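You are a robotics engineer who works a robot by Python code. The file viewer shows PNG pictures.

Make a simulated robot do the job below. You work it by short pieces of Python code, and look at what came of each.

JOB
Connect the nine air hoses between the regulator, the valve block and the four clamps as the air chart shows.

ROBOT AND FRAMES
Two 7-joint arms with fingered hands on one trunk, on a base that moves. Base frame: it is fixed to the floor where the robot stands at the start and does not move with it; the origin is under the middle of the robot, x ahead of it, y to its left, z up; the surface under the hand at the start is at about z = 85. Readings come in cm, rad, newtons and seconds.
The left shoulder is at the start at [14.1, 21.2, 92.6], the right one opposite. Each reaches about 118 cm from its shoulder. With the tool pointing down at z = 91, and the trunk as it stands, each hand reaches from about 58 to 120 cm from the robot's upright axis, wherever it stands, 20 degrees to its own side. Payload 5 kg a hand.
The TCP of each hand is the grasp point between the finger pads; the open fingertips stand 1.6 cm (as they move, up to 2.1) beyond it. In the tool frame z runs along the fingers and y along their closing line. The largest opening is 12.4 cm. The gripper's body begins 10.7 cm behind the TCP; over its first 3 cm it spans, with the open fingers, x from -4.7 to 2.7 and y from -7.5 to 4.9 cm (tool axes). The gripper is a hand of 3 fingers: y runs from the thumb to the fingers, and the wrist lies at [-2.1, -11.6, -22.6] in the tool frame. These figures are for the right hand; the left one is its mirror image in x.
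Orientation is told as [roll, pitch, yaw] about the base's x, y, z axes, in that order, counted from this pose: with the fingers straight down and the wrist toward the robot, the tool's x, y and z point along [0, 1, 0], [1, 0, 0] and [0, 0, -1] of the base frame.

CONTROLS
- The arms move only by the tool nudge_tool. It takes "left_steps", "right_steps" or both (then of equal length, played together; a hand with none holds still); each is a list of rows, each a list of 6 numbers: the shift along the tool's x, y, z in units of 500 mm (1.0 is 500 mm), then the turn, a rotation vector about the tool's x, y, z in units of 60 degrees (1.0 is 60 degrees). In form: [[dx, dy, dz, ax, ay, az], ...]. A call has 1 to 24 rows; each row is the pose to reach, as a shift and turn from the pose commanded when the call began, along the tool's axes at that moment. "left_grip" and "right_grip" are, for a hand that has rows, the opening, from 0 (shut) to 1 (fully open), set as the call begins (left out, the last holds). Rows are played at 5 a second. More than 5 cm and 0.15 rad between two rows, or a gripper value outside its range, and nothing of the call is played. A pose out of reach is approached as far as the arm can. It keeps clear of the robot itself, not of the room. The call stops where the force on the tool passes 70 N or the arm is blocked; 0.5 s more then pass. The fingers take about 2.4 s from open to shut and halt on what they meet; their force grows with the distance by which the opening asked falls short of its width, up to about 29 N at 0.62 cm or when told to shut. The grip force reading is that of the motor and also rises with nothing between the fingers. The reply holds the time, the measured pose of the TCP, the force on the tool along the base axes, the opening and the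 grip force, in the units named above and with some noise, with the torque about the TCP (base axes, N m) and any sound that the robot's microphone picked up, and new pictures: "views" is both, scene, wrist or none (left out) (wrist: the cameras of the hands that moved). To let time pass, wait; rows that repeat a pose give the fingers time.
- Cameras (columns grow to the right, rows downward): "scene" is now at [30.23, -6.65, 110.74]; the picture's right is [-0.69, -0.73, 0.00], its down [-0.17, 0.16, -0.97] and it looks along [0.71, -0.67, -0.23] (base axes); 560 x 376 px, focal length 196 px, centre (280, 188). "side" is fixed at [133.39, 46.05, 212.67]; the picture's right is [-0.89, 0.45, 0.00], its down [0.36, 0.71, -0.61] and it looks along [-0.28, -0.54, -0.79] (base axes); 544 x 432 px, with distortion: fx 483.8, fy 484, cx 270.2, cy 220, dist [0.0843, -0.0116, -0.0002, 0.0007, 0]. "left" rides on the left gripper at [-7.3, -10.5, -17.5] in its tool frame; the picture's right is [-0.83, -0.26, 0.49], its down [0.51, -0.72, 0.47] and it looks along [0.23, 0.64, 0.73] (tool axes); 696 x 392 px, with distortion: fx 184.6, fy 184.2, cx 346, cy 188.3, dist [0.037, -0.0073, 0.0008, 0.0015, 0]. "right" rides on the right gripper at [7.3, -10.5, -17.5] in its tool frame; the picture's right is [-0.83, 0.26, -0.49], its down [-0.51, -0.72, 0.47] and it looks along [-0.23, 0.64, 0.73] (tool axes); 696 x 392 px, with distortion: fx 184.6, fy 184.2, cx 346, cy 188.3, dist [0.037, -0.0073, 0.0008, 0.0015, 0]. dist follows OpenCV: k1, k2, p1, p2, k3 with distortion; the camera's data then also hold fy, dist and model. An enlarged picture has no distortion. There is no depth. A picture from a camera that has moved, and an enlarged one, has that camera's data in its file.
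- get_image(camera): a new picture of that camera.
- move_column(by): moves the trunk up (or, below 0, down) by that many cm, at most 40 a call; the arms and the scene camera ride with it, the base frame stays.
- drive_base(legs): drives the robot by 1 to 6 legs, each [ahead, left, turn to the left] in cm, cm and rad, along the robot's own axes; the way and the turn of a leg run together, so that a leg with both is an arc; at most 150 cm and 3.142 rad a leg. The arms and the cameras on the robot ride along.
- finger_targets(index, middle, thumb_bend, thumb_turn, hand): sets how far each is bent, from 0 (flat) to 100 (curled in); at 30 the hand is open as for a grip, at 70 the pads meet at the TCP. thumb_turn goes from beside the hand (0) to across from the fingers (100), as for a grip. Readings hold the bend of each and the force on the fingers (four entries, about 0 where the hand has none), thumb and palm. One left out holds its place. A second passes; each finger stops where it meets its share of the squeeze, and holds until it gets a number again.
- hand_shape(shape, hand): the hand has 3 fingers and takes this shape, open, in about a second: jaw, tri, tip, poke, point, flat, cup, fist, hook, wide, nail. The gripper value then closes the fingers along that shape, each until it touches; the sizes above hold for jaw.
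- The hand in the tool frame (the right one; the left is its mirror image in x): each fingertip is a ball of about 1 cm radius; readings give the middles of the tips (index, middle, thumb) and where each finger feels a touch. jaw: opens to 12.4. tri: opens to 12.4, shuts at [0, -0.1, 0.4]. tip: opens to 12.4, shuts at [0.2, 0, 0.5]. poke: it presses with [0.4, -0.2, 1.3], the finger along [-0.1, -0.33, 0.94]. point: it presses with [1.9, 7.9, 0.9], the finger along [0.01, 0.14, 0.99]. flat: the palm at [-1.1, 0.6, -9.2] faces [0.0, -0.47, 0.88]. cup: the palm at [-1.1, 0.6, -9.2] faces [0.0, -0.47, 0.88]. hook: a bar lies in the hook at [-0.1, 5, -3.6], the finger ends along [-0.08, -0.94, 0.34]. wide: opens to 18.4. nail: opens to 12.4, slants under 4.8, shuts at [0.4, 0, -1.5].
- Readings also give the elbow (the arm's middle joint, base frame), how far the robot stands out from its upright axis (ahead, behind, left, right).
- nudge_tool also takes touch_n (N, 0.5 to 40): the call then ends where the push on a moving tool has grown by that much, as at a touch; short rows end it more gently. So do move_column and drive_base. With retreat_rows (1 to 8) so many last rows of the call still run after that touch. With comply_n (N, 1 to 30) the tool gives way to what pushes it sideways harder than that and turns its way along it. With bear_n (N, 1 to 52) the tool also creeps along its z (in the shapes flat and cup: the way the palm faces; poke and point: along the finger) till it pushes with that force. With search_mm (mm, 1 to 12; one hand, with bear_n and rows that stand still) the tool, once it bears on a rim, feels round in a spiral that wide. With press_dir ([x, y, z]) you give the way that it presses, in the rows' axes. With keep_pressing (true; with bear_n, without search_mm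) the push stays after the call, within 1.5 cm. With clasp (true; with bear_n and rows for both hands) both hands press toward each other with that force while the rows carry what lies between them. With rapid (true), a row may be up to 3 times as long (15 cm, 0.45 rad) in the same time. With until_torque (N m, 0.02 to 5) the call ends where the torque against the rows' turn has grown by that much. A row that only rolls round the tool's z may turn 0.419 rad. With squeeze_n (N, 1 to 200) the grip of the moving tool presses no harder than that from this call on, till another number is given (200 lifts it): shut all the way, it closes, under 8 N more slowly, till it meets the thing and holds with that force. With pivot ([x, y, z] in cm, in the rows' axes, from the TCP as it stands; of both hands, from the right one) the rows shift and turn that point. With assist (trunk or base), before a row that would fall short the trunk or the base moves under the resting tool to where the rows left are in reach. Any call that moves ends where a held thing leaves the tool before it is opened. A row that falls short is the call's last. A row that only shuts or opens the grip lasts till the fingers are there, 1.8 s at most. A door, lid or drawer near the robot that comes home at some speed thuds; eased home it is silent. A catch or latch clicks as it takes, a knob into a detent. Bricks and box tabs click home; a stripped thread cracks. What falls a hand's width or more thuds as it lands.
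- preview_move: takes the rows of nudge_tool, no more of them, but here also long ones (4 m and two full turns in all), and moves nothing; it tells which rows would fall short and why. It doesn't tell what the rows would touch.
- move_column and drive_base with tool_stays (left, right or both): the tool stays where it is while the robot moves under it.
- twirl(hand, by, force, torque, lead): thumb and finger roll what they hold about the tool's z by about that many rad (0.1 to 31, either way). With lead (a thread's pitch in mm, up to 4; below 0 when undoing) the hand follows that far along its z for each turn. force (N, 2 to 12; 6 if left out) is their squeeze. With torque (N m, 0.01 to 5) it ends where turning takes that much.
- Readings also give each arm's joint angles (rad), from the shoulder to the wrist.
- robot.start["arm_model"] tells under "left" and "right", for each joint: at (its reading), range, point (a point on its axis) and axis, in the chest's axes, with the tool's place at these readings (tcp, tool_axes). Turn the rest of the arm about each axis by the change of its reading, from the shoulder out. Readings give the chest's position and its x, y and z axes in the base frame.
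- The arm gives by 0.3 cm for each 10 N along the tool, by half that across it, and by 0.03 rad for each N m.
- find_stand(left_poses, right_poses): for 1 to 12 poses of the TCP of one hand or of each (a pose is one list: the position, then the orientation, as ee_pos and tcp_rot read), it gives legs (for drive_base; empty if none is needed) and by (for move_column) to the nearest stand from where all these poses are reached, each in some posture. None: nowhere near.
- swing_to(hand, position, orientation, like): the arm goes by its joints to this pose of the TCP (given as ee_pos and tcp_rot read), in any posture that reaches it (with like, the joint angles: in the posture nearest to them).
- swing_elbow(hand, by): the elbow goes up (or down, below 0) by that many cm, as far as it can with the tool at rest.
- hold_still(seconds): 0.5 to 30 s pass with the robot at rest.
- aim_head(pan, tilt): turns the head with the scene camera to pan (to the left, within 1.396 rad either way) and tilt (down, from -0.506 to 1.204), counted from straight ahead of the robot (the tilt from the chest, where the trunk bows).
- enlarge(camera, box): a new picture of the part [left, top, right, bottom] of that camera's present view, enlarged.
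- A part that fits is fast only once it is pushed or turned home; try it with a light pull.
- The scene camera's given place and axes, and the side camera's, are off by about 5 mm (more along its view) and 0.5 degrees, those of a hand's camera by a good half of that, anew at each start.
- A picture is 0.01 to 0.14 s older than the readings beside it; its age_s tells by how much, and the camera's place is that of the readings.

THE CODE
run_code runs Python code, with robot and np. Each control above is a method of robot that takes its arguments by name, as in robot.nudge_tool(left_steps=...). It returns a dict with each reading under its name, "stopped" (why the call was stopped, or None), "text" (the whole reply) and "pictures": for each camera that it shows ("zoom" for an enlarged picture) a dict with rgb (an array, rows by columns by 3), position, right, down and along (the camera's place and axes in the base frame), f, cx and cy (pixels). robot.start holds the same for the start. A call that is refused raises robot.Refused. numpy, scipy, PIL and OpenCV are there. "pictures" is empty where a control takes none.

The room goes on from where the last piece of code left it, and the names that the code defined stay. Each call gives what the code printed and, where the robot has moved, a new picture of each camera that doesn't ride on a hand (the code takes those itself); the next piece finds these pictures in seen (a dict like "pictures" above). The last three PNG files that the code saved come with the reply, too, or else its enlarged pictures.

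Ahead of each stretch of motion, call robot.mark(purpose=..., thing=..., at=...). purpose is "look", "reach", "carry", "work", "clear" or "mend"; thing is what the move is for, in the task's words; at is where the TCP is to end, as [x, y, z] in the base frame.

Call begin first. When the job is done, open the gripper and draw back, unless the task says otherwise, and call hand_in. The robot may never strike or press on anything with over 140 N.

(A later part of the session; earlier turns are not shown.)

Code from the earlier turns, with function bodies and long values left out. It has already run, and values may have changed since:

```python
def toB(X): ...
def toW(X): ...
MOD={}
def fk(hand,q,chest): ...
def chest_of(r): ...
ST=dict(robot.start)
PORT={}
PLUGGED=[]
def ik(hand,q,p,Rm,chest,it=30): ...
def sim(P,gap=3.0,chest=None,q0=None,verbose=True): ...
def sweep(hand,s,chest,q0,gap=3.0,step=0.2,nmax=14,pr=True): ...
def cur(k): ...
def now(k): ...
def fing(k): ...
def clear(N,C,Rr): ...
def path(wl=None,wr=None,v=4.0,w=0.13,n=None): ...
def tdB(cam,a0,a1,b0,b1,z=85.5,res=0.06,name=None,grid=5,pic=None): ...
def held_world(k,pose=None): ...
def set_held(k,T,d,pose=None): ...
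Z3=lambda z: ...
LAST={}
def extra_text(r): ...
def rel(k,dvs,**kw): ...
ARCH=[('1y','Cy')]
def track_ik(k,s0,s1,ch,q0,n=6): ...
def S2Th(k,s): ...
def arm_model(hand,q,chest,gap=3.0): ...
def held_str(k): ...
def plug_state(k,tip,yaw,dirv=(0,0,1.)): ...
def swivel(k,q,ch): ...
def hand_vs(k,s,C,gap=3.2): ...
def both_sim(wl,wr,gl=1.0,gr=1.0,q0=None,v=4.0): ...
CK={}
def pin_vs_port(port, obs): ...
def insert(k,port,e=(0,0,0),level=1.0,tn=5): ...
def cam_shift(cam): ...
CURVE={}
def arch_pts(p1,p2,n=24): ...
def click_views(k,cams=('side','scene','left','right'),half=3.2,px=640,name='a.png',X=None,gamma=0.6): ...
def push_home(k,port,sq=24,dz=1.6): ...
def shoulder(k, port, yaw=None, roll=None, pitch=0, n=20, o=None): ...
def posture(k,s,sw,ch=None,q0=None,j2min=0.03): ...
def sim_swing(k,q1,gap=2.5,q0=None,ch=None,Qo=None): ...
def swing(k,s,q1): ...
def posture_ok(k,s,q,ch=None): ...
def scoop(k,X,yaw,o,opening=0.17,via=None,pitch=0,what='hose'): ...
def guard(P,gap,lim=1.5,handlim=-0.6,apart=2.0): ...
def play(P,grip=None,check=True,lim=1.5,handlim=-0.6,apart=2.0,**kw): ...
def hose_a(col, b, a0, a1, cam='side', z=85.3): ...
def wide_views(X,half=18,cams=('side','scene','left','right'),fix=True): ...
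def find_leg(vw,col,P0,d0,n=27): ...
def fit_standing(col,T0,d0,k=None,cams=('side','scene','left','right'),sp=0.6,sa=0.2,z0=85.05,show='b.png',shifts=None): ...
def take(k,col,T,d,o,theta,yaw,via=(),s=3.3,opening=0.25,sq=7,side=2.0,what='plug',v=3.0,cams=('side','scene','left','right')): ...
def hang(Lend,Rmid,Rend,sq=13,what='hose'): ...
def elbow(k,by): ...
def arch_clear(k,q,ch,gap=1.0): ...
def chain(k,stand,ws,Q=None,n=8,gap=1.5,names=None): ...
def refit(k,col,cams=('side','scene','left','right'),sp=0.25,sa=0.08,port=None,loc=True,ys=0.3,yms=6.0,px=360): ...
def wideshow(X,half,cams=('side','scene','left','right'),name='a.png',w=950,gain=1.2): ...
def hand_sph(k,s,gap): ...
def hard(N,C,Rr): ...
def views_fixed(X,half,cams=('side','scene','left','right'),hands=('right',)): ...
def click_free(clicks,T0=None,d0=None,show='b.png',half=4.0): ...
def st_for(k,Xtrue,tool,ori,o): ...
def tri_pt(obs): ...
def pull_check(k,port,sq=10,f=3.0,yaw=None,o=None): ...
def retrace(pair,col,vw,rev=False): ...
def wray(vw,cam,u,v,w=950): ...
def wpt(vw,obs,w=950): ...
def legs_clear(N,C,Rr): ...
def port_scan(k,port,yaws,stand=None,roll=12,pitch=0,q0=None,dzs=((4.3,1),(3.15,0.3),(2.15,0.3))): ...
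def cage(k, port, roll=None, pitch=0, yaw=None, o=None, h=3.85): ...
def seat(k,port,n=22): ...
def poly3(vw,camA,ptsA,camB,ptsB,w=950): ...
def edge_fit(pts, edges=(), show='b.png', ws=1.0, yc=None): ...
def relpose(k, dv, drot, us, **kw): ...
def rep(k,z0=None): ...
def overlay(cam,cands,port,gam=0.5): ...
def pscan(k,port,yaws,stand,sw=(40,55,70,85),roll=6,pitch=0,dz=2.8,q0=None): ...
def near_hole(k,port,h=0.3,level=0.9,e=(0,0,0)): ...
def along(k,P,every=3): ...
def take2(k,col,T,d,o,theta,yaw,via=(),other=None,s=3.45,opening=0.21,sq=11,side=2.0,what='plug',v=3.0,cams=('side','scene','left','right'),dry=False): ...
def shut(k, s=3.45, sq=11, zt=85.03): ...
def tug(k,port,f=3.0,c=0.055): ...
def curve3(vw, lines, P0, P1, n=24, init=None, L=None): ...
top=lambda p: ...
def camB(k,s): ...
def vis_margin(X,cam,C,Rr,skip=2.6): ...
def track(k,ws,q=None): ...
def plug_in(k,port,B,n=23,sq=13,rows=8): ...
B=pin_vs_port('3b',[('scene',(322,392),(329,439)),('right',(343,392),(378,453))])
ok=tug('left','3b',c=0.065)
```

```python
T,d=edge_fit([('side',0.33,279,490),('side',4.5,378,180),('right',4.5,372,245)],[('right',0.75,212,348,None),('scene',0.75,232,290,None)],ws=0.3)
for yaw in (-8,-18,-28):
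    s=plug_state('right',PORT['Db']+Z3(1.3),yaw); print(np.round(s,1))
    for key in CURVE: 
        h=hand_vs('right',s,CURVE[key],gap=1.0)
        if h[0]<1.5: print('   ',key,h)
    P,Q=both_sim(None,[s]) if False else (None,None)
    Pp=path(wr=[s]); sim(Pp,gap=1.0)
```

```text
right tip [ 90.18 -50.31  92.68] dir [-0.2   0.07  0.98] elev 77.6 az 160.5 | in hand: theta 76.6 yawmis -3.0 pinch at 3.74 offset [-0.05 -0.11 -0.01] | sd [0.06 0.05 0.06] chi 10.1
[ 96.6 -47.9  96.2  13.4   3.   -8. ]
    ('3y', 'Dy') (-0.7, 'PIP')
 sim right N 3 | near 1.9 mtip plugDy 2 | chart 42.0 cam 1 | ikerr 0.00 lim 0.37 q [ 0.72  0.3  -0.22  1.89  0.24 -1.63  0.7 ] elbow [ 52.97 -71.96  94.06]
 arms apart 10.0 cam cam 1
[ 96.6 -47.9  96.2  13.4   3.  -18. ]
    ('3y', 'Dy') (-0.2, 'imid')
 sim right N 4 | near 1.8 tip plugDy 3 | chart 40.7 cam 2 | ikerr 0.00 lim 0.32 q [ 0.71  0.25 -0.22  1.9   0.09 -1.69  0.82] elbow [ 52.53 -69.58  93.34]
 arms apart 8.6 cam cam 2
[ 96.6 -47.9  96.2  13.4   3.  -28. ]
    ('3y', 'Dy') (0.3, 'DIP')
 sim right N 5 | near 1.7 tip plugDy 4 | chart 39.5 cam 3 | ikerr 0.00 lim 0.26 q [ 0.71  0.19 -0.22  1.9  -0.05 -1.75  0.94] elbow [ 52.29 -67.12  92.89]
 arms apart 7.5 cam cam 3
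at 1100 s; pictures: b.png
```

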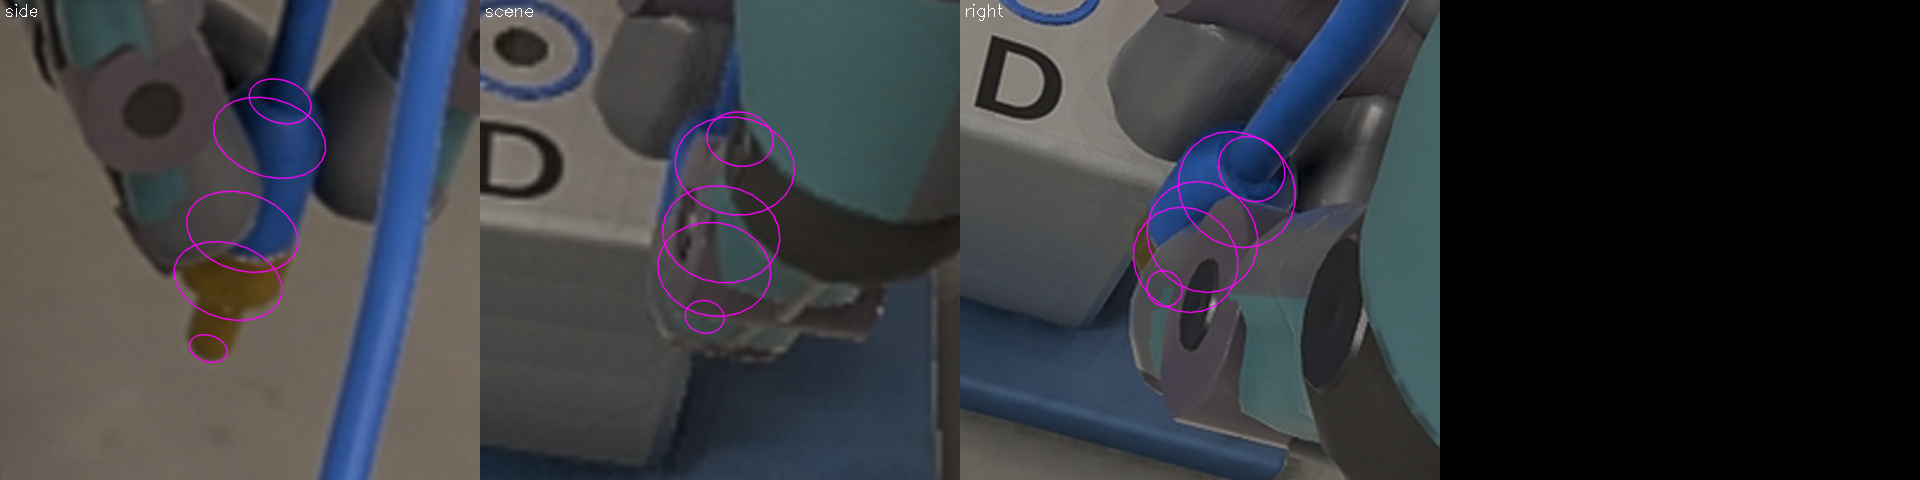

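```python
robot.mark(purpose='clear',thing='blue plug in valve 3',at=toW(np.array([92,-19.5,105])).tolist())
r=rel('left',[Z3(-0.2)]*3,left_grip=0.13,squeeze_n=200); fing('left')
wl=[[96.3,-22.1,96.3,-4.6,-3,8],[96.0,-21.6,99.5,-4.6,-4,9],[94.8,-20.6,103,-4,-6,11],[92,-19.3,105,-3,-8,12]]
P=path(wl=wl,v=2.2); sim(P,gap=1.6)
r=play(P,touch_n=8); print(extra_text(r)); fing('left'); fing('right')
vw=wideshow([95,-28,101],18)
```

```text
> stops so far: 1
left S [ 96.35 -22.13  93.47  -4.64  -2.64   7.95] gap 1.99 grip 0.0 tips [-1.22, 1.94, 0.41] [0.05, -2.0, 0.33] ff 0.1 0.0 touch None F [-2.74, -0.22, -0.24]
 sim left N 8 | near -0.0 tip plug3b 0 | chart 5.9 fa19 0 | ikerr 0.00 lim 0.41 q [ 0.96  0.44 -0.59  1.95  0.33 -1.6   0.72] elbow [ 46.34   2.44 101.99]
 arms apart 12.9 cam cam 1
stops so far: 1
left S [ 92.07 -19.32 104.73  -3.38  -8.02  11.9 ] gap 1.57 grip 0.1 tips [-1.19, 1.76, 0.47] [-0.03, -1.99, 0.27] ff 0.0 0.1 touch None F [-0.4, 0.0, -0.1]
right S [ 89.46 -50.09  96.09  10.94  -9.22  -8.15] gap 0.32 grip 10.1 tips [1.3, 1.06, 0.45] [-0.18, -1.39, 0.26] ff 8.0 8.9 touch [[0.82, 0.64, 0.4], [-0.42, 0.31, 0.61], [0.23, -0.61, 0.29]] F [0.6, 0.1, -0.3]
['side', 'scene', 'left', 'right']
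at 1107 s; pictures: scene, side, a.png
```

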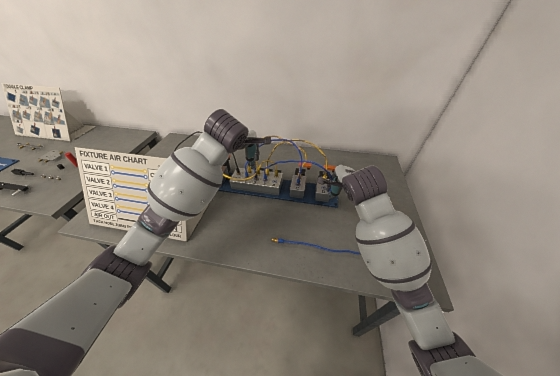

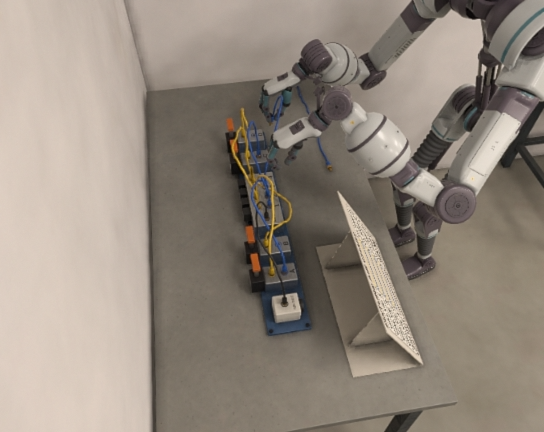

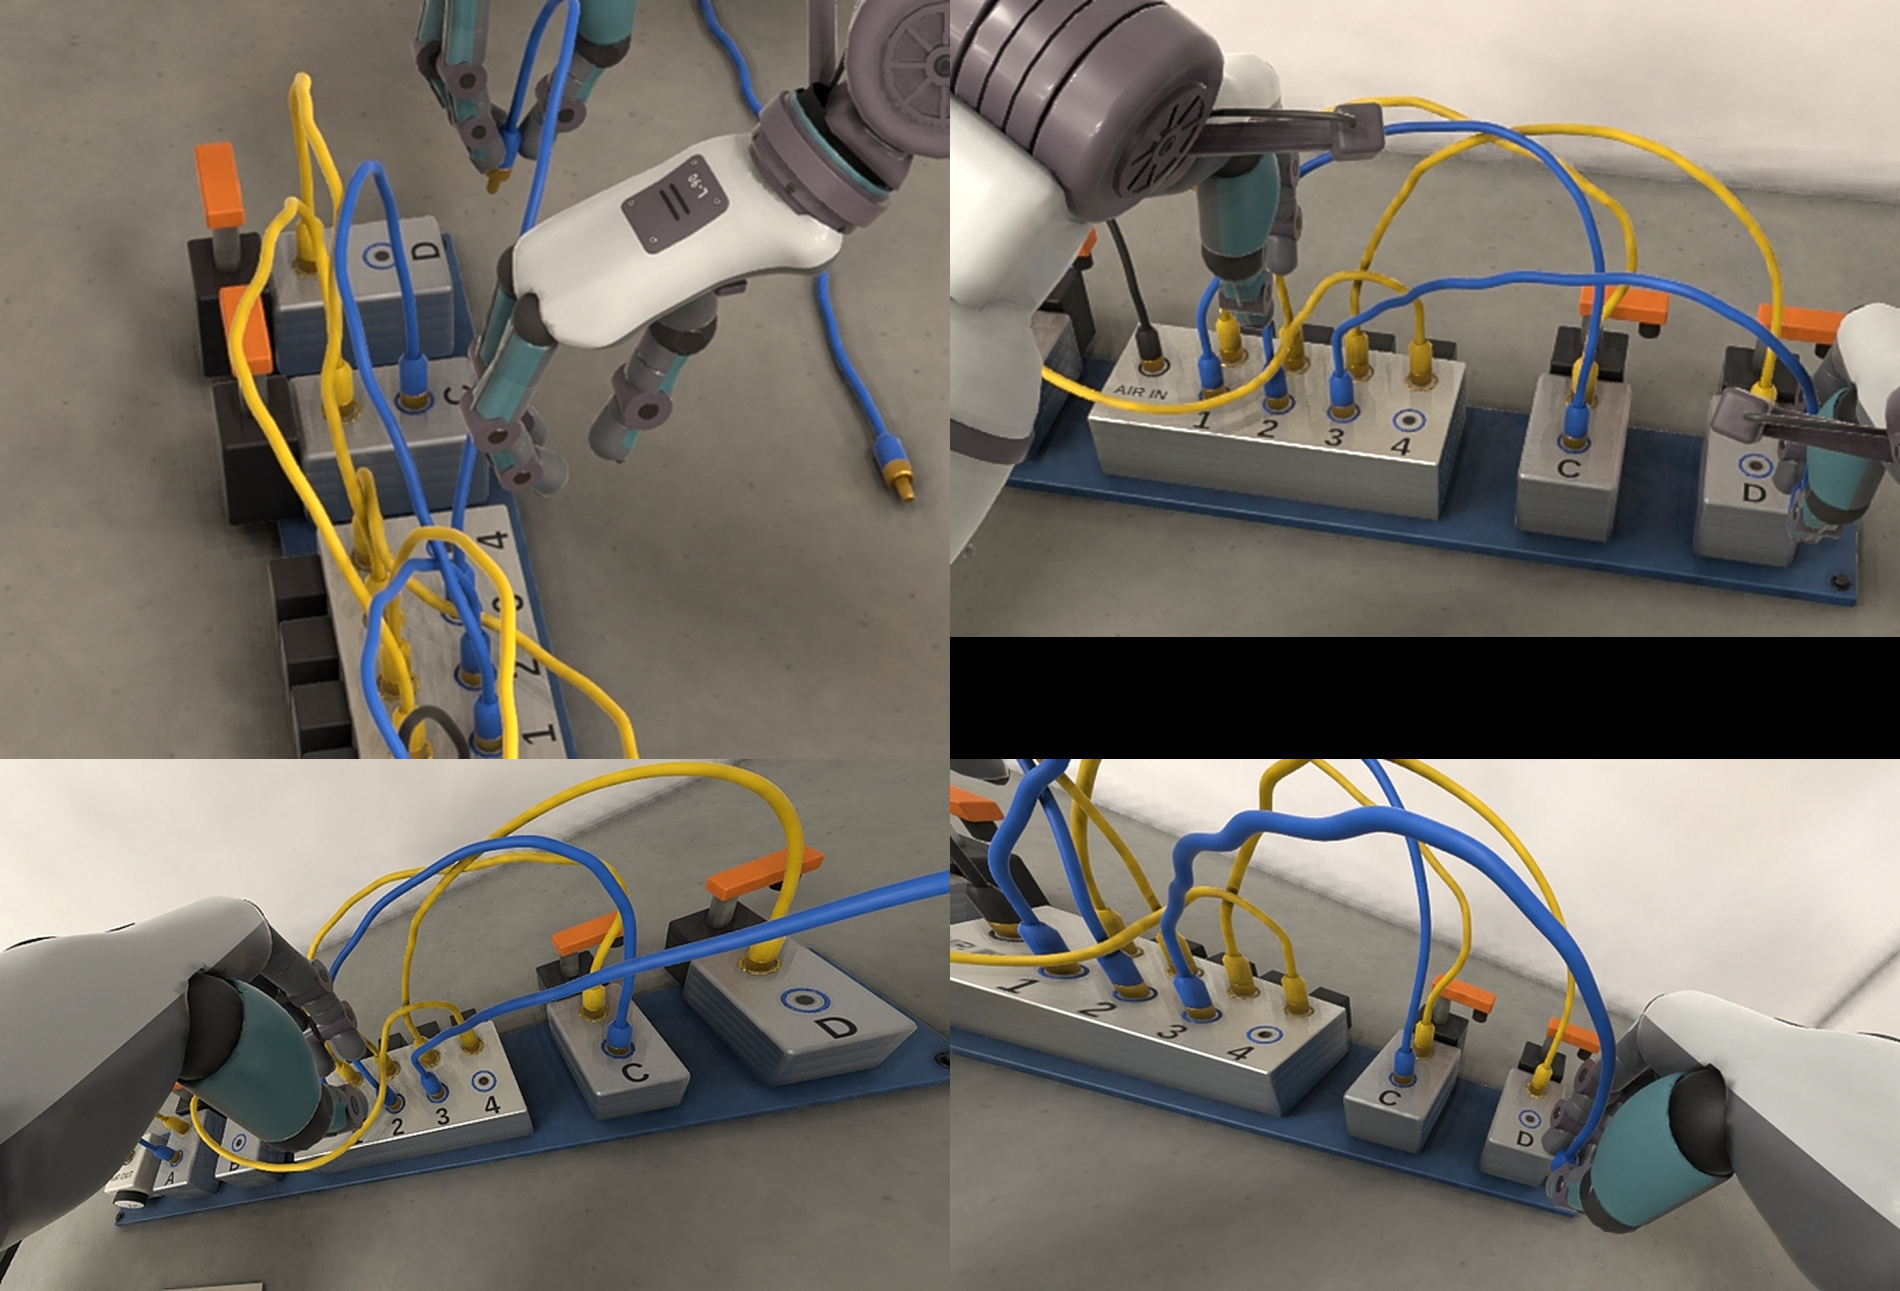

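```python
sR=plug_state('right',PORT['Db']+Z3(1.3),-24)
robot.mark(purpose='carry',thing='blue plug to clamp D',at=S2Th('right',sR)[0].tolist())
wl=[[85,-16.5,103.5,-2,-10,12],[77.5,-13,98.5,-1,-11,12],[72,-11,94,0,-12,12]]
s0=cur('right')
wr=[s0+(sR-s0)*0.35+np.r_[0,0,0.5,0,0,0],s0+(sR-s0)*0.75+np.r_[0,0,0.4,0,0,0],sR]
P,Q=both_sim(wl,wr,gl=1.6,v=3.0)
r=play(P); print(extra_text(r)); fing('left'); fing('right')
vw=wideshow([95,-36,100],18,name='b.png')
click_views('right',X=PORT['Db']+Z3(2.6))
```

```text
sim left N 10 | near 7.6 mprox CHART 9 | chart 7.6 mprox 9 | ikerr 0.00 lim 0.16 q [ 0.42  0.8  -0.46  2.36  0.2  -1.37  0.85] elbow [ 21.62  12.76 100.48]
 sim right N 10 | near 1.7 tip plugDy 9 | chart 39.9 cam 7 | ikerr 0.00 lim 0.28 q [ 0.71  0.22 -0.22  1.9   0.01 -1.72  0.89] elbow [ 52.37 -68.11  93.04]
 arms apart 13.1 cam cam 1
  arches left 2.8 PIP 1b-Cb 0
  arches right 0.1 imid 3y-Dy 9
stops so far: 1
left S [ 72.06 -11.    93.82  -0.29 -11.92  11.73] gap 1.57 grip 0.1 tips [-1.19, 1.76, 0.47] [-0.03, -1.99, 0.27] ff 0.0 0.0 touch None F [0.5, -0.3, -0.6]
right S [ 96.47 -47.99  96.16  13.35   2.52 -23.96] gap 0.28 grip 10.2 tips [1.36, 1.08, 0.65] [-0.18, -1.39, 0.26] ff 7.5 8.0 touch [[0.77, 0.64, 0.52], [-0.5, 0.33, 0.79], [0.16, -0.6, 0.33]] F [0.0, 0.1, -0.1]
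['side', 'scene', 'right']
right ports ['4b'] shift [0.15 0.12 0.12] | vs cmd [-0.01 -0.03  0.04]
left ports ['4b'] shift [-0.03  0.05 -0.08] | vs cmd [-0.19  0.02 -0.26]
scene ports ['Db', 'Bb', '4b'] shift [-0.02  0.07  0.01]
['side', 'scene', 'right']
at 1110 s; pictures: scene, side, b.png, a.png
```

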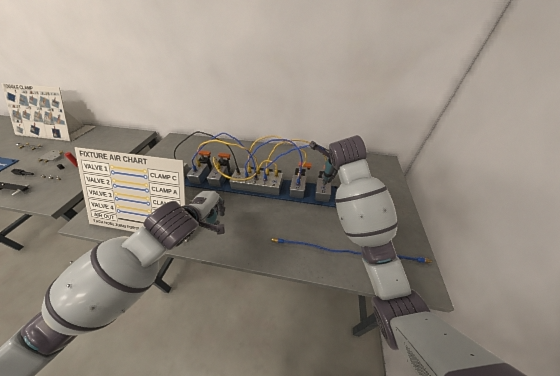

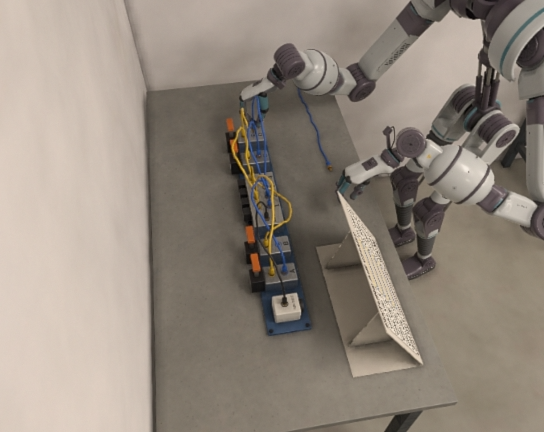

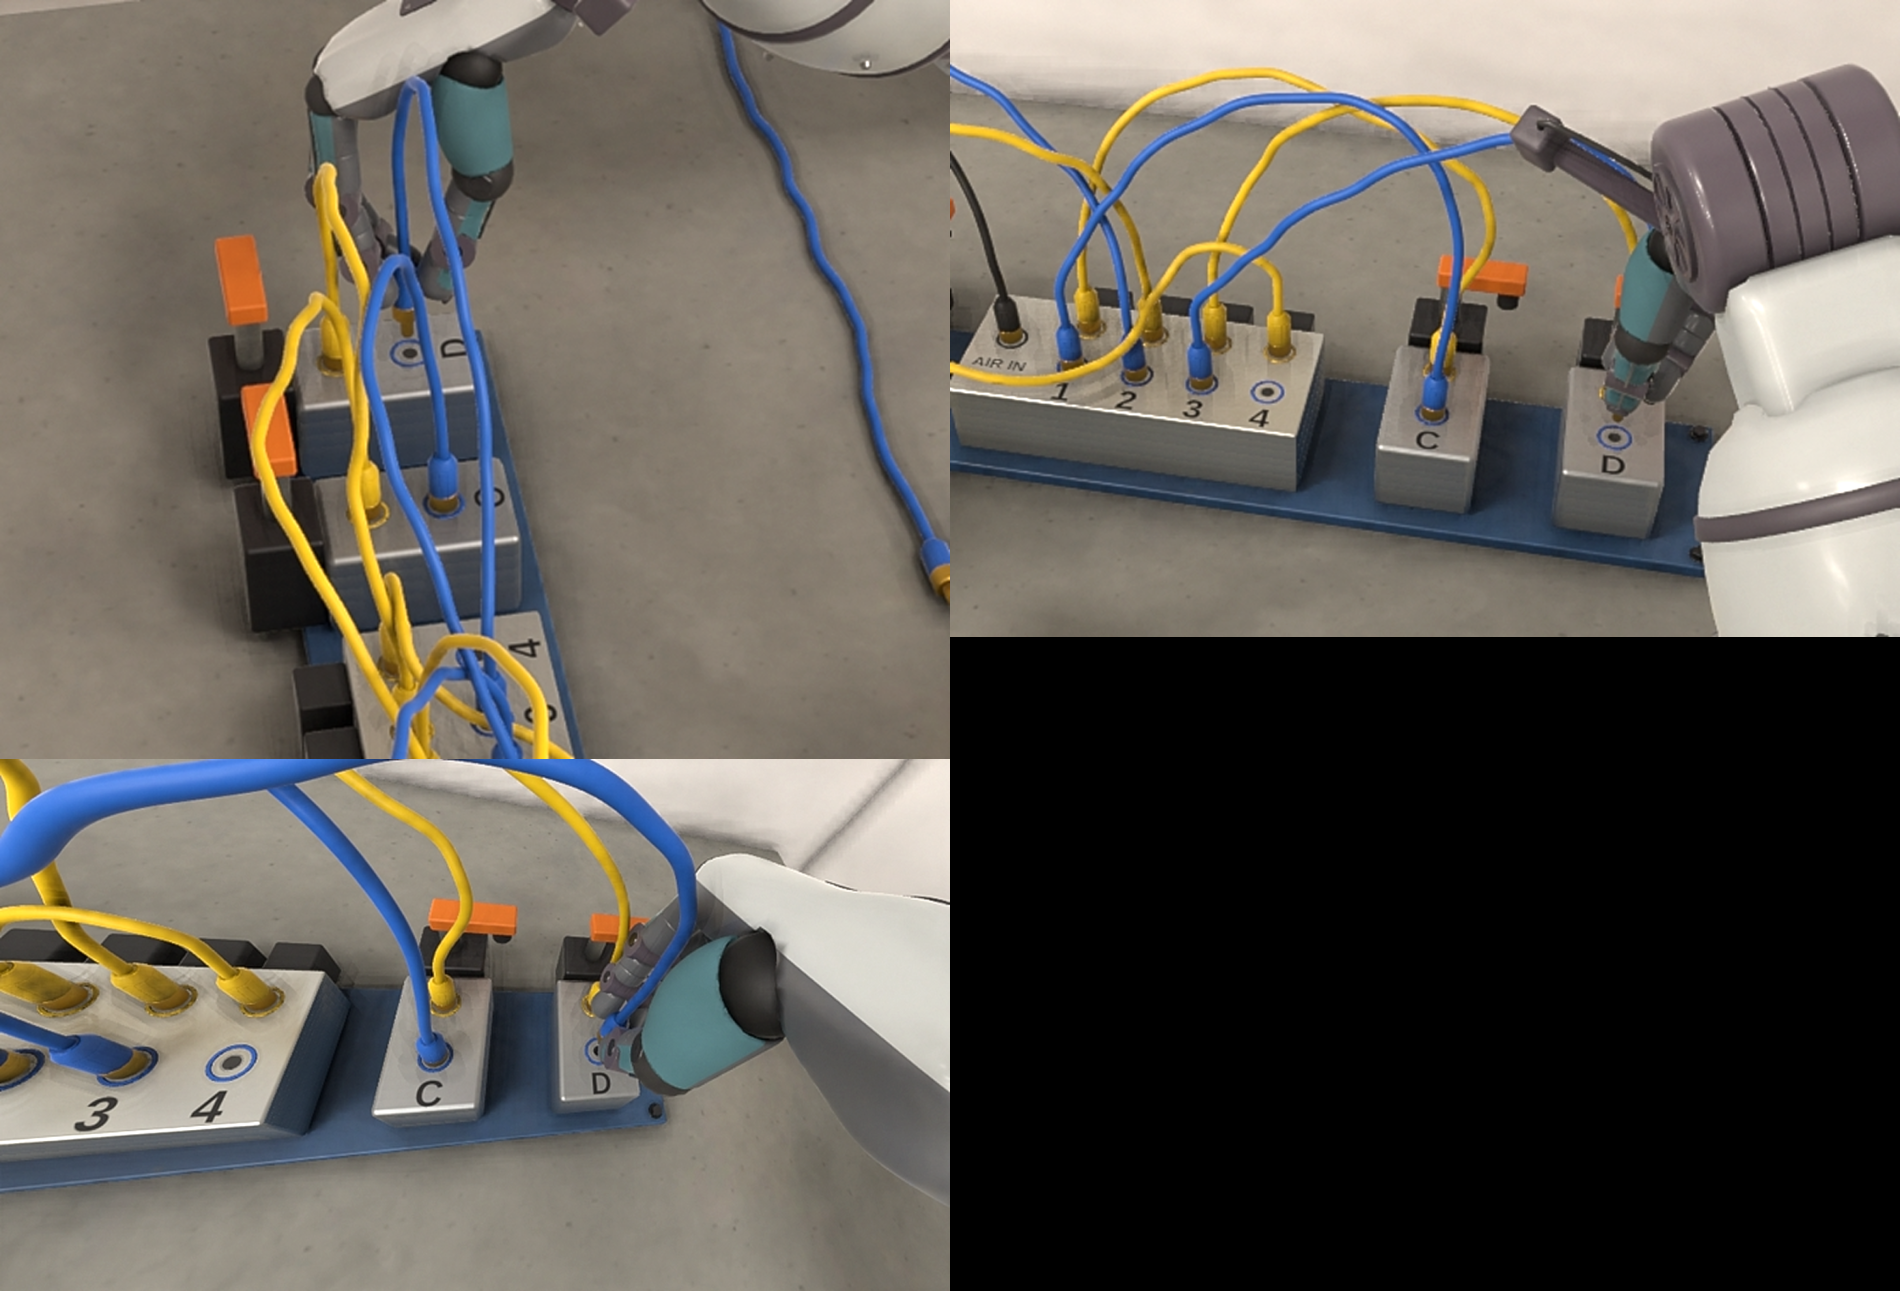

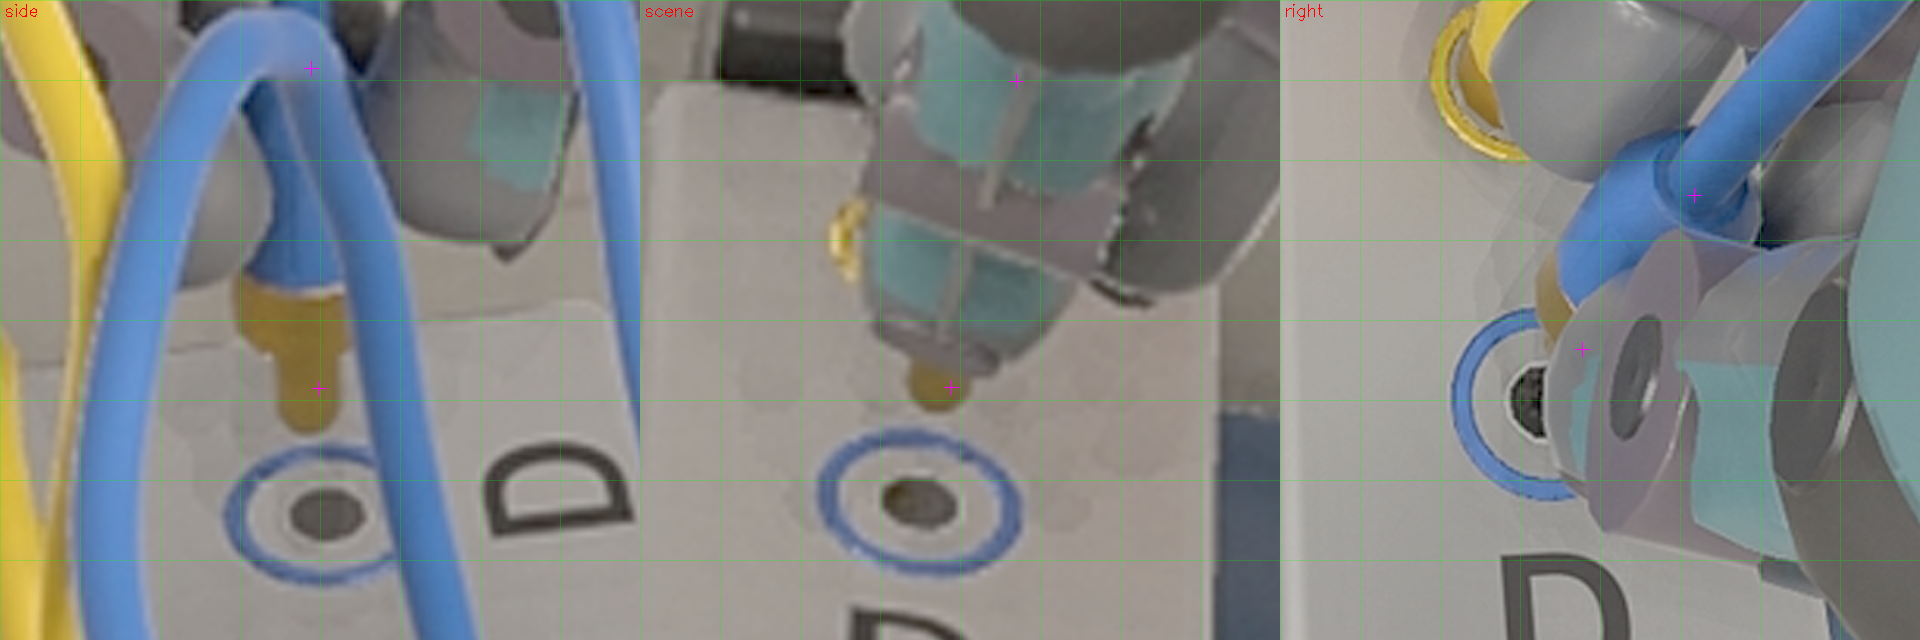

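```python
B=pin_vs_port('Db',[('side',(308,402),(326,514)),('scene',(299,382),(279,503))])
d=held_world('right',CK['pose'])[1]; print(d)
LAST['right']=(B-0.33*d,d,CK['pose']); set_held('right',*LAST['right']); print(held_str('right'))
near_hole('right','Db',h=0.22,level=0.8)
click_views('right',cams=('side','scene','right'),X=PORT['Db']+Z3(1),half=2)
```

```text
side port off [-1. -1.]
   scene port off [-0.  1.]
ball - port [0.15 0.05 1.58] miss [0.0, 0.0]
[-0.01  0.01  1.  ]
in hand: theta 76.6 yawmis -3.0 pinch at 3.84 offset [ 0.11 -0.04  0.03]
right S [ 96.5  -47.88  95.11  13.58   3.32 -24.19] gap 0.2 grip 7.1 tips [1.29, 1.13, 0.57] [-0.16, -1.36, 0.33] ff 6.0 6.7 touch [[0.78, 0.77, 0.53], [-0.48, 0.29, 0.51], [0.1, -0.5, 0.39]] F [-0.1, -0.4, -0.4]
right ports ['4b'] shift [ 0.09 -0.02  0.01] | vs cmd [ 0.21 -0.01 -0.04]
scene ports ['Bb', '4b'] shift [-0.02  0.08  0.  ]
['side', 'scene', 'right']
at 1111 s; pictures: scene, side, a.png
```

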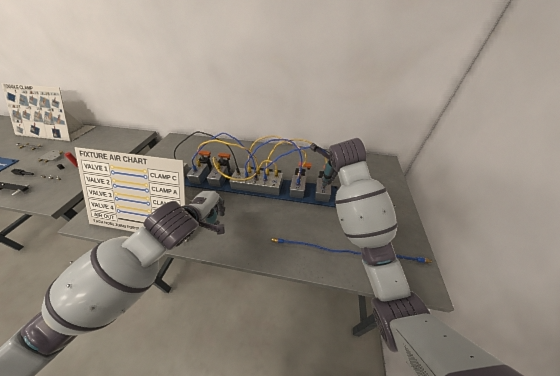

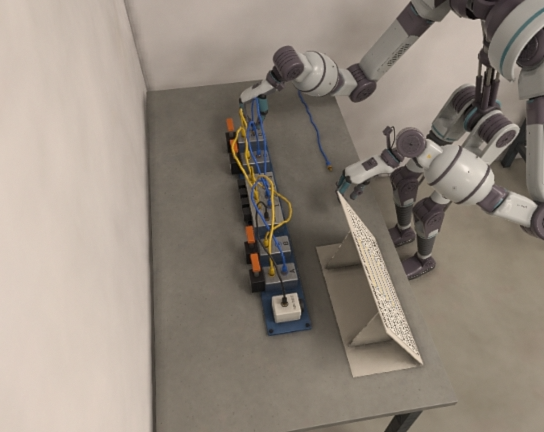

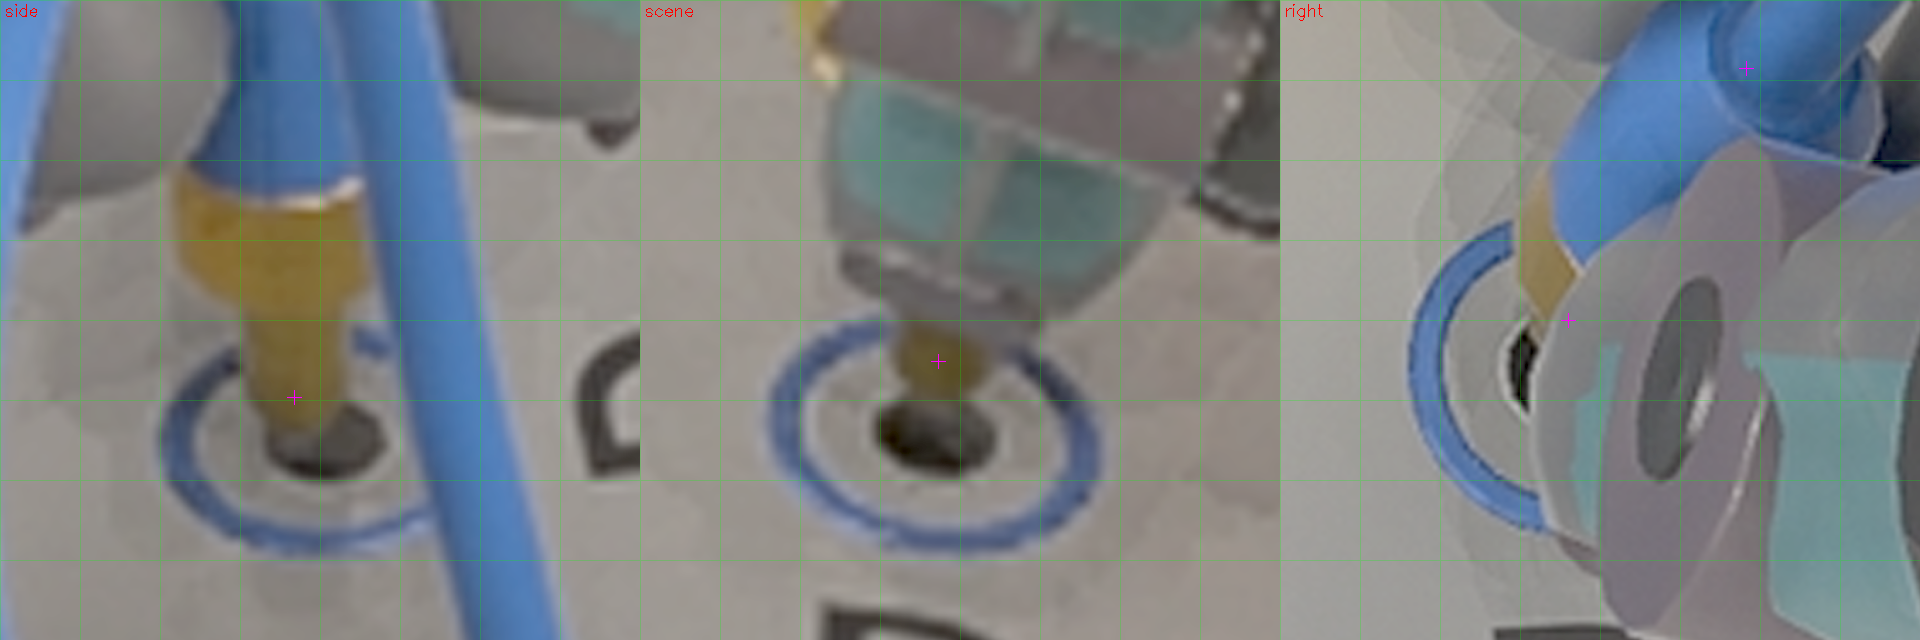

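```python
B=pin_vs_port('Db',[('side',(298,383),(324,440)),('scene',(299,357),(295,435))])
ok=plug_in('right','Db',B,sq=15,n=24,rows=7); print(ok)
click_views('right',cams=('side','scene','right'),X=PORT['Db']+Z3(1.5),half=3)
```

```text
side port off [-0.  0.]
   scene port off [0. 3.]
ball - port [0.15 0.06 0.54] miss [0.01, 0.01]
  > stops so far: 1 | stopped in row 7 (right hand): the force on the tool changed by as much as was asked; the commanded pose now lies on the row's line, as far along as the tool got
right S [ 96.4  -48.12  94.21  13.58   3.32 -24.19] gap 0.14 grip 9.6 tips [1.4, 1.25, 0.57] [-0.22, -1.23, 0.26] ff 7.5 8.5 touch [[0.84, 0.82, 0.45], [-0.5, 0.37, 0.45], [0.05, -0.54, 0.37]] F [-0.2, -0.4, -1.0]
   sank 0.90 F [-0.07 -0.44 -1.  ] M [-0.01  0.05  0.03] [7.5, 1.6, 0.0, 0.1, 8.5, 0.1] [[1.4, 1.25, 0.57], [-1.27, 0.51, 0.25], [-0.22, -1.23, 0.26]]
depth 0.69
  > heard: snap | stops so far: 1
right S [ 96.35 -48.02  92.81  13.98   2.92 -23.96] gap 0.08 grip 14.6 tips [1.44, 1.07, 0.55] [-0.16, -1.08, 0.31] ff 13.8 16.5 touch [[0.92, 0.88, 0.49], [-0.65, 0.09, 0.2], [-0.18, -0.26, 0.27]] F [-1.12, 1.2, 11.4]
   sank 2.30 F [-1.42  0.82 11.4 ] M [ 0.05 -0.04 -0.01] [13.8, 8.2, 0.0, 0.0, 16.5, 0.1] [[1.44, 1.07, 0.55], [-1.28, 0.25, 0.16], [-0.16, -1.08, 0.31]]
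True
right ports ['4b'] shift [-0.   -0.02 -0.01] | vs cmd [0.08 0.11 0.02]
scene ports ['Bb', '4b'] shift [-0.01  0.07 -0.  ]
['side', 'scene', 'right']
at 1115 s; pictures: scene, side, a.png
```

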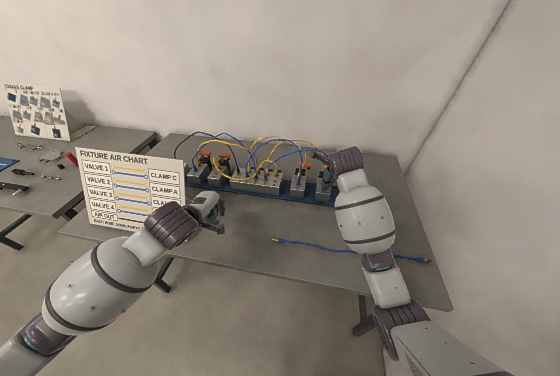

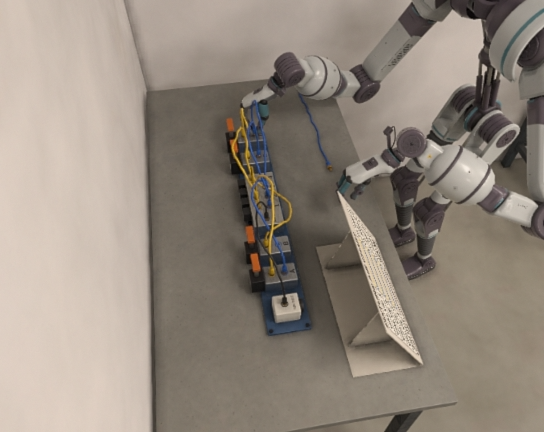

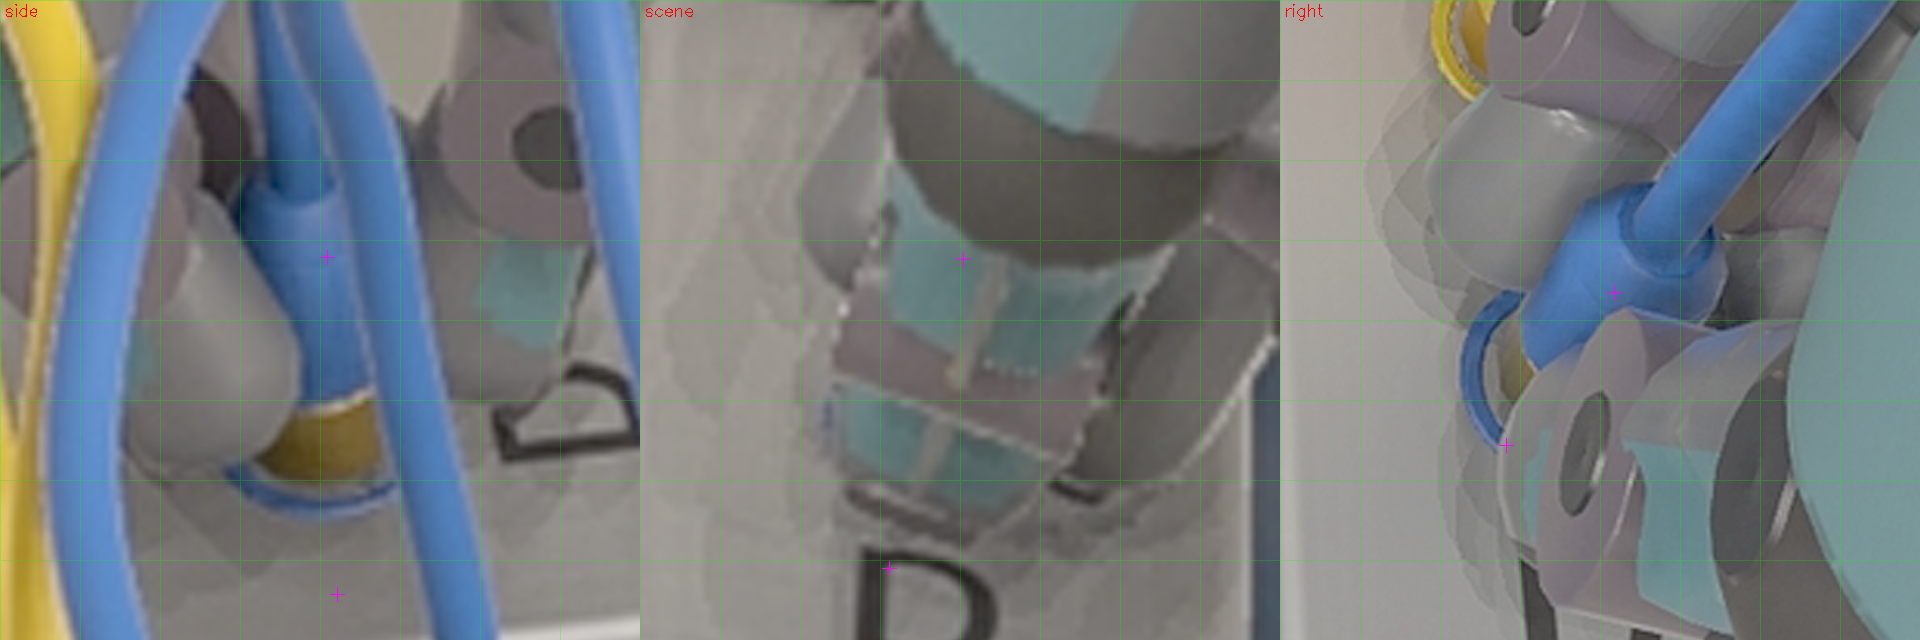

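```python
ok=tug('right','Db',c=0.065); print(ok)
if ok: PLUGGED.append('Db')
im=tdB('side',62,82,-92,-24,z=85.3,res=0.06,grid=5); print(im.shape)
from PIL import Image
Image.fromarray(im).save('a.png')
for b in (-58,-62,-66): hose_a('b',b,66,78)
```

```text
> stops so far: 1
right S [ 96.23 -48.02  92.91  13.58   3.27 -23.96] gap 0.02 grip 15.0 tips [1.44, 1.07, 0.55] [-0.16, -1.08, 0.31] ff 12.9 13.9 touch [[0.94, 0.87, 0.44], [-0.56, 0.16, 0.24], [-0.16, -0.29, 0.34]] F [-1.67, 3.48, -2.79]
   sank -0.10 F [-2.62  2.84 -2.79] M [0.02 0.02 0.  ] [12.9, 8.0, 0.0, 0.1, 13.9, 0.0] [[1.44, 1.07, 0.55], [-1.28, 0.25, 0.16], [-0.16, -1.08, 0.31]]
pull 2.8 N, hand rose 0.10
True
(334, 1134, 3)
hose at a=71.91 slope -3.9 deg, width 0.55, cols 100%
hose at a=72.08 slope -4.2 deg, width 0.54, cols 100%
hose at a=72.28 slope -1.0 deg, width 0.54, cols 100%
at 1116 s; pictures: scene, side, a.png
```

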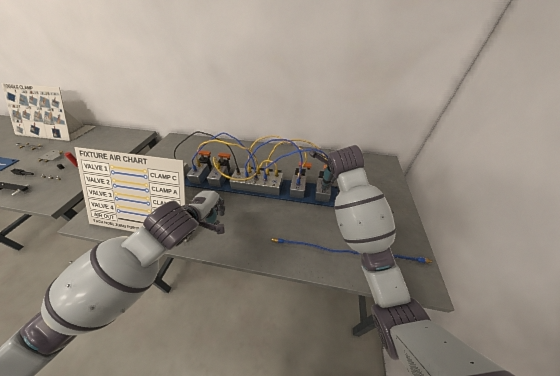

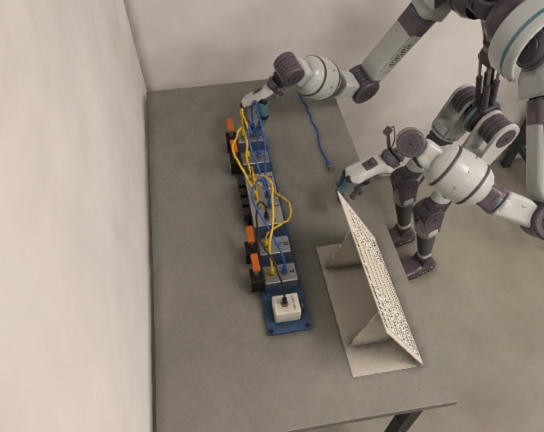

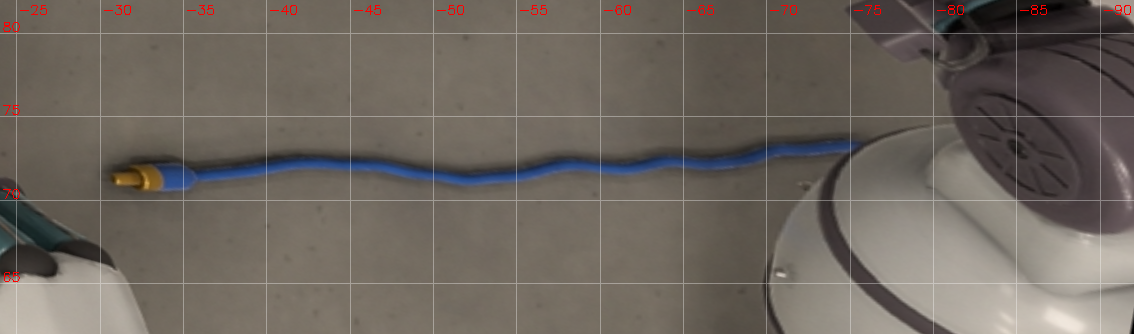

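```python
ARCH.append(('3b','Db'))
print('sw now',swivel('right',np.array(ST['right_joint angles']),chest_of(ST)), toB(ST['right_elbow']))
def wallc(q,k='right'):
    N,C,Rr=arm_model(k,q,chest_of(ST),2.0); return (C[:,1]-Rr).min()+95.3
for b in (-62,-64,-66):
  for yaw in (0,-8):
    wr=[[96.3,-48.2,96.5,13,2,-24],[94.5,-51.5,98.5,10,0,-22],[86,-57,97,5,-1,-14],[76,b+1,92.5,0,-1,yaw],[72.3,b,88.8,0,-1,yaw],[72.3,b,86.3,0,-1,yaw]]
    P=path(wr=wr,v=3.5); q=np.array(ST['right_joint angles']); ws=[]
    for p,Rm in P['right']:
        q,e=ik('right',q,p,Rm,chest_of(ST)); ws.append(wallc(q))
    print(b,yaw,'wall',np.round(ws,1),'sw %.0f'%swivel('right',q,chest_of(ST)),np.round(q,2))
print(MOD['right']['rng'])
```

```text
sw now 16.28261322585921 [ 50.42 -68.17  91.71]
-62 0 wall [17.4 17.5 16.9 14.6 12.2  9.6  7.1  4.3  1.5 -0.5 -1.6 -1.8 -1.7 -1.7] sw 36 [ 0.03  0.52 -0.06  2.39  0.16 -1.47  0.58]
-62 -8 wall [17.4 17.5 16.9 14.6 12.2  9.5  7.2  5.   2.9  1.3 -0.  -0.3 -0.3 -0.3] sw 34 [ 0.05  0.49 -0.1   2.39  0.06 -1.54  0.69]
-64 0 wall [17.4 17.5 16.8 14.4 12.1  9.4  6.8  3.6  0.6 -1.5 -2.6 -2.6 -2.5 -2.4] sw 38 [ 0.    0.53 -0.    2.38  0.2  -1.44  0.55]
-64 -8 wall [17.4 17.5 16.8 14.4 12.   9.4  6.9  4.3  1.9  0.2 -1.  -1.2 -1.1 -1.1] sw 35 [ 0.02  0.5  -0.04  2.39  0.09 -1.52  0.67]
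-66 0 wall [17.4 17.5 16.7 14.3 11.8  9.1  6.3  2.9 -0.4 -2.5 -3.4 -3.3 -3.1 -3.1] sw 39 [-0.03  0.54  0.05  2.38  0.24 -1.42  0.52]
-66 -8 wall [17.4 17.5 16.7 14.3 11.8  9.1  6.5  3.7  1.  -0.8 -1.9 -2.  -1.8 -1.8] sw 37 [-0.01  0.51  0.02  2.39  0.13 -1.49  0.64]
[[-1.15  2.97]
 [-0.4   2.57]
 [-2.57  2.57]
 [ 0.03  2.51]
 [-2.86  2.86]
 [-2.01  2.01]
 [-3.    3.  ]]
at 1116 s; pictures: none, as the robot has not moved
```

```python
ch=chest_of(ST); rng=MOD['right']['rng']
for b in (-63,-66):
    s=np.array([72.3,b,86.3,0,-1,-4.]); q0,e=track_ik('right',now('right'),s,ch,np.array(ST['right_joint angles']))
    out=[]
    for q in sweep('right',s,ch,q0,pr=False,step=0.08,nmax=14):
        c=clear(*arm_model('right',q,ch,2.0)); out.append((round(swivel('right',q,ch)),round(wallc(q),1),round(np.minimum(q-rng[:,0],rng[:,1]-q).min(),2),np.round(q,2),np.round(toB(fk('right',q,ch)[2][3]),1),c[0]))
    for o in sorted(out,key=lambda x:x[0]):
        if o[0]<40: print(b,*o)
```

```text
-63 -7 23.7 0.13 [ 0.11 -0.16  0.28  2.39 -0.05 -1.52 -0.1 ] [ 22.3 -57.5  86.7] (0.3, 'mtip', 'table')
-63 -4 23.7 0.13 [ 0.09 -0.11  0.26  2.39 -0.04 -1.52 -0.04] [ 22.1 -59.8  86.5] (0.3, 'mtip', 'table')
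-63 -1 23.1 0.13 [ 0.08 -0.06  0.23  2.39 -0.02 -1.52  0.01] [ 21.9 -62.2  86.4] (0.3, 'mtip', 'table')
-63 2 20.8 0.13 [ 0.07 -0.01  0.2   2.39 -0.01 -1.53  0.07] [ 21.8 -64.5  86.4] (0.3, 'mtip', 'table')
-63 6 18.5 0.13 [ 0.06  0.04  0.18  2.39  0.   -1.53  0.12] [ 21.8 -66.9  86.6] (0.3, 'mtip', 'table')
-63 9 16.1 0.13 [ 0.05  0.09  0.16  2.39  0.02 -1.53  0.17] [ 21.9 -69.2  86.8] (0.3, 'mtip', 'table')
-63 12 13.8 0.13 [ 0.04  0.14  0.13  2.39  0.03 -1.52  0.23] [ 22.1 -71.5  87.2] (0.3, 'mtip', 'table')
-63 15 11.6 0.13 [ 0.04  0.19  0.11  2.39  0.05 -1.52  0.28] [ 22.4 -73.8  87.6] (0.3, 'mtip', 'table')
-63 19 9.3 0.13 [ 0.03  0.24  0.08  2.39  0.06 -1.52  0.34] [ 22.7 -76.1  88.1] (0.3, 'mtip', 'table')
-63 22 7.2 0.13 [ 0.03  0.29  0.06  2.39  0.07 -1.51  0.39] [ 23.1 -78.3  88.8] (0.3, 'mtip', 'table')
-63 25 5.0 0.13 [ 0.03  0.35  0.03  2.39  0.09 -1.51  0.45] [ 23.6 -80.5  89.5] (0.3, 'mtip', 'table')
-63 29 3.0 0.13 [ 0.03  0.4   0.01  2.39  0.1  -1.51  0.5 ] [ 24.2 -82.6  90.4] (0.3, 'mtip', 'table')
-63 32 1.0 0.13 [ 0.03  0.45 -0.02  2.39  0.11 -1.5   0.56] [ 24.8 -84.7  91.3] (0.3, 'mtip', 'table')
-63 35 -0.9 0.13 [ 0.03  0.5  -0.04  2.39  0.12 -1.49  0.61] [ 25.5 -86.7  92.3] (-0.9, 'el1', 'wallR')
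-63 38 -2.8 0.13 [ 0.03  0.55 -0.07  2.39  0.14 -1.49  0.66] [ 26.3 -88.6  93.4] (-2.8, 'el1', 'wallR')
-66 -5 20.8 0.13 [ 0.11 -0.13  0.35  2.38  0.02 -1.53 -0.13] [ 22.7 -59.   86.5] (0.3, 'mtip', 'table')
-66 -1 20.7 0.13 [ 0.09 -0.08  0.33  2.38  0.03 -1.53 -0.07] [ 22.3 -61.3  86.4] (0.3, 'mtip', 'table')
-66 2 20.7 0.13 [ 0.08 -0.03  0.3   2.38  0.05 -1.53 -0.02] [ 22.  -63.6  86.4] (0.3, 'mtip', 'table')
-66 5 19.3 0.13 [ 0.06  0.02  0.27  2.38  0.06 -1.52  0.04] [ 21.8 -66.   86.5] (0.3, 'mtip', 'table')
-66 8 17.0 0.13 [ 0.05  0.06  0.25  2.38  0.07 -1.52  0.09] [ 21.7 -68.3  86.7] (0.3, 'mtip', 'table')
-66 12 14.7 0.13 [ 0.04  0.11  0.23  2.38  0.09 -1.51  0.14] [ 21.6 -70.6  87.1] (0.3, 'mtip', 'table')
-66 15 12.4 0.13 [ 0.03  0.16  0.2   2.38  0.1  -1.51  0.2 ] [ 21.6 -72.9  87.5] (0.3, 'mtip', 'table')
-66 18 10.1 0.13 [ 0.02  0.21  0.18  2.38  0.11 -1.5   0.25] [ 21.8 -75.2  88. ] (0.3, 'mtip', 'table')
-66 22 7.9 0.13 [ 0.01  0.27  0.15  2.38  0.13 -1.5   0.31] [ 22.  -77.5  88.7] (0.3, 'mtip', 'table')
-66 25 5.7 0.13 [ 0.    0.32  0.13  2.38  0.14 -1.49  0.36] [ 22.2 -79.8  89.4] (0.3, 'mtip', 'table')
-66 28 3.6 0.13 [-0.    0.37  0.11  2.38  0.15 -1.48  0.42] [ 22.6 -81.9  90.2] (0.3, 'mtip', 'table')
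-66 31 1.5 0.13 [-0.01  0.42  0.08  2.38  0.16 -1.47  0.47] [ 23.  -84.1  91.2] (0.3, 'mtip', 'table')
-66 35 -0.5 0.13 [-0.01  0.47  0.06  2.38  0.17 -1.46  0.53] [ 23.6 -86.1  92.2] (-0.5, 'el1', 'wallR')
-66 38 -2.4 0.13 [-0.02  0.52  0.03  2.38  0.18 -1.45  0.58] [ 24.2 -88.1  93.3] (-2.4, 'el1', 'wallR')
at 1116 s; pictures: none, as the robot has not moved
```

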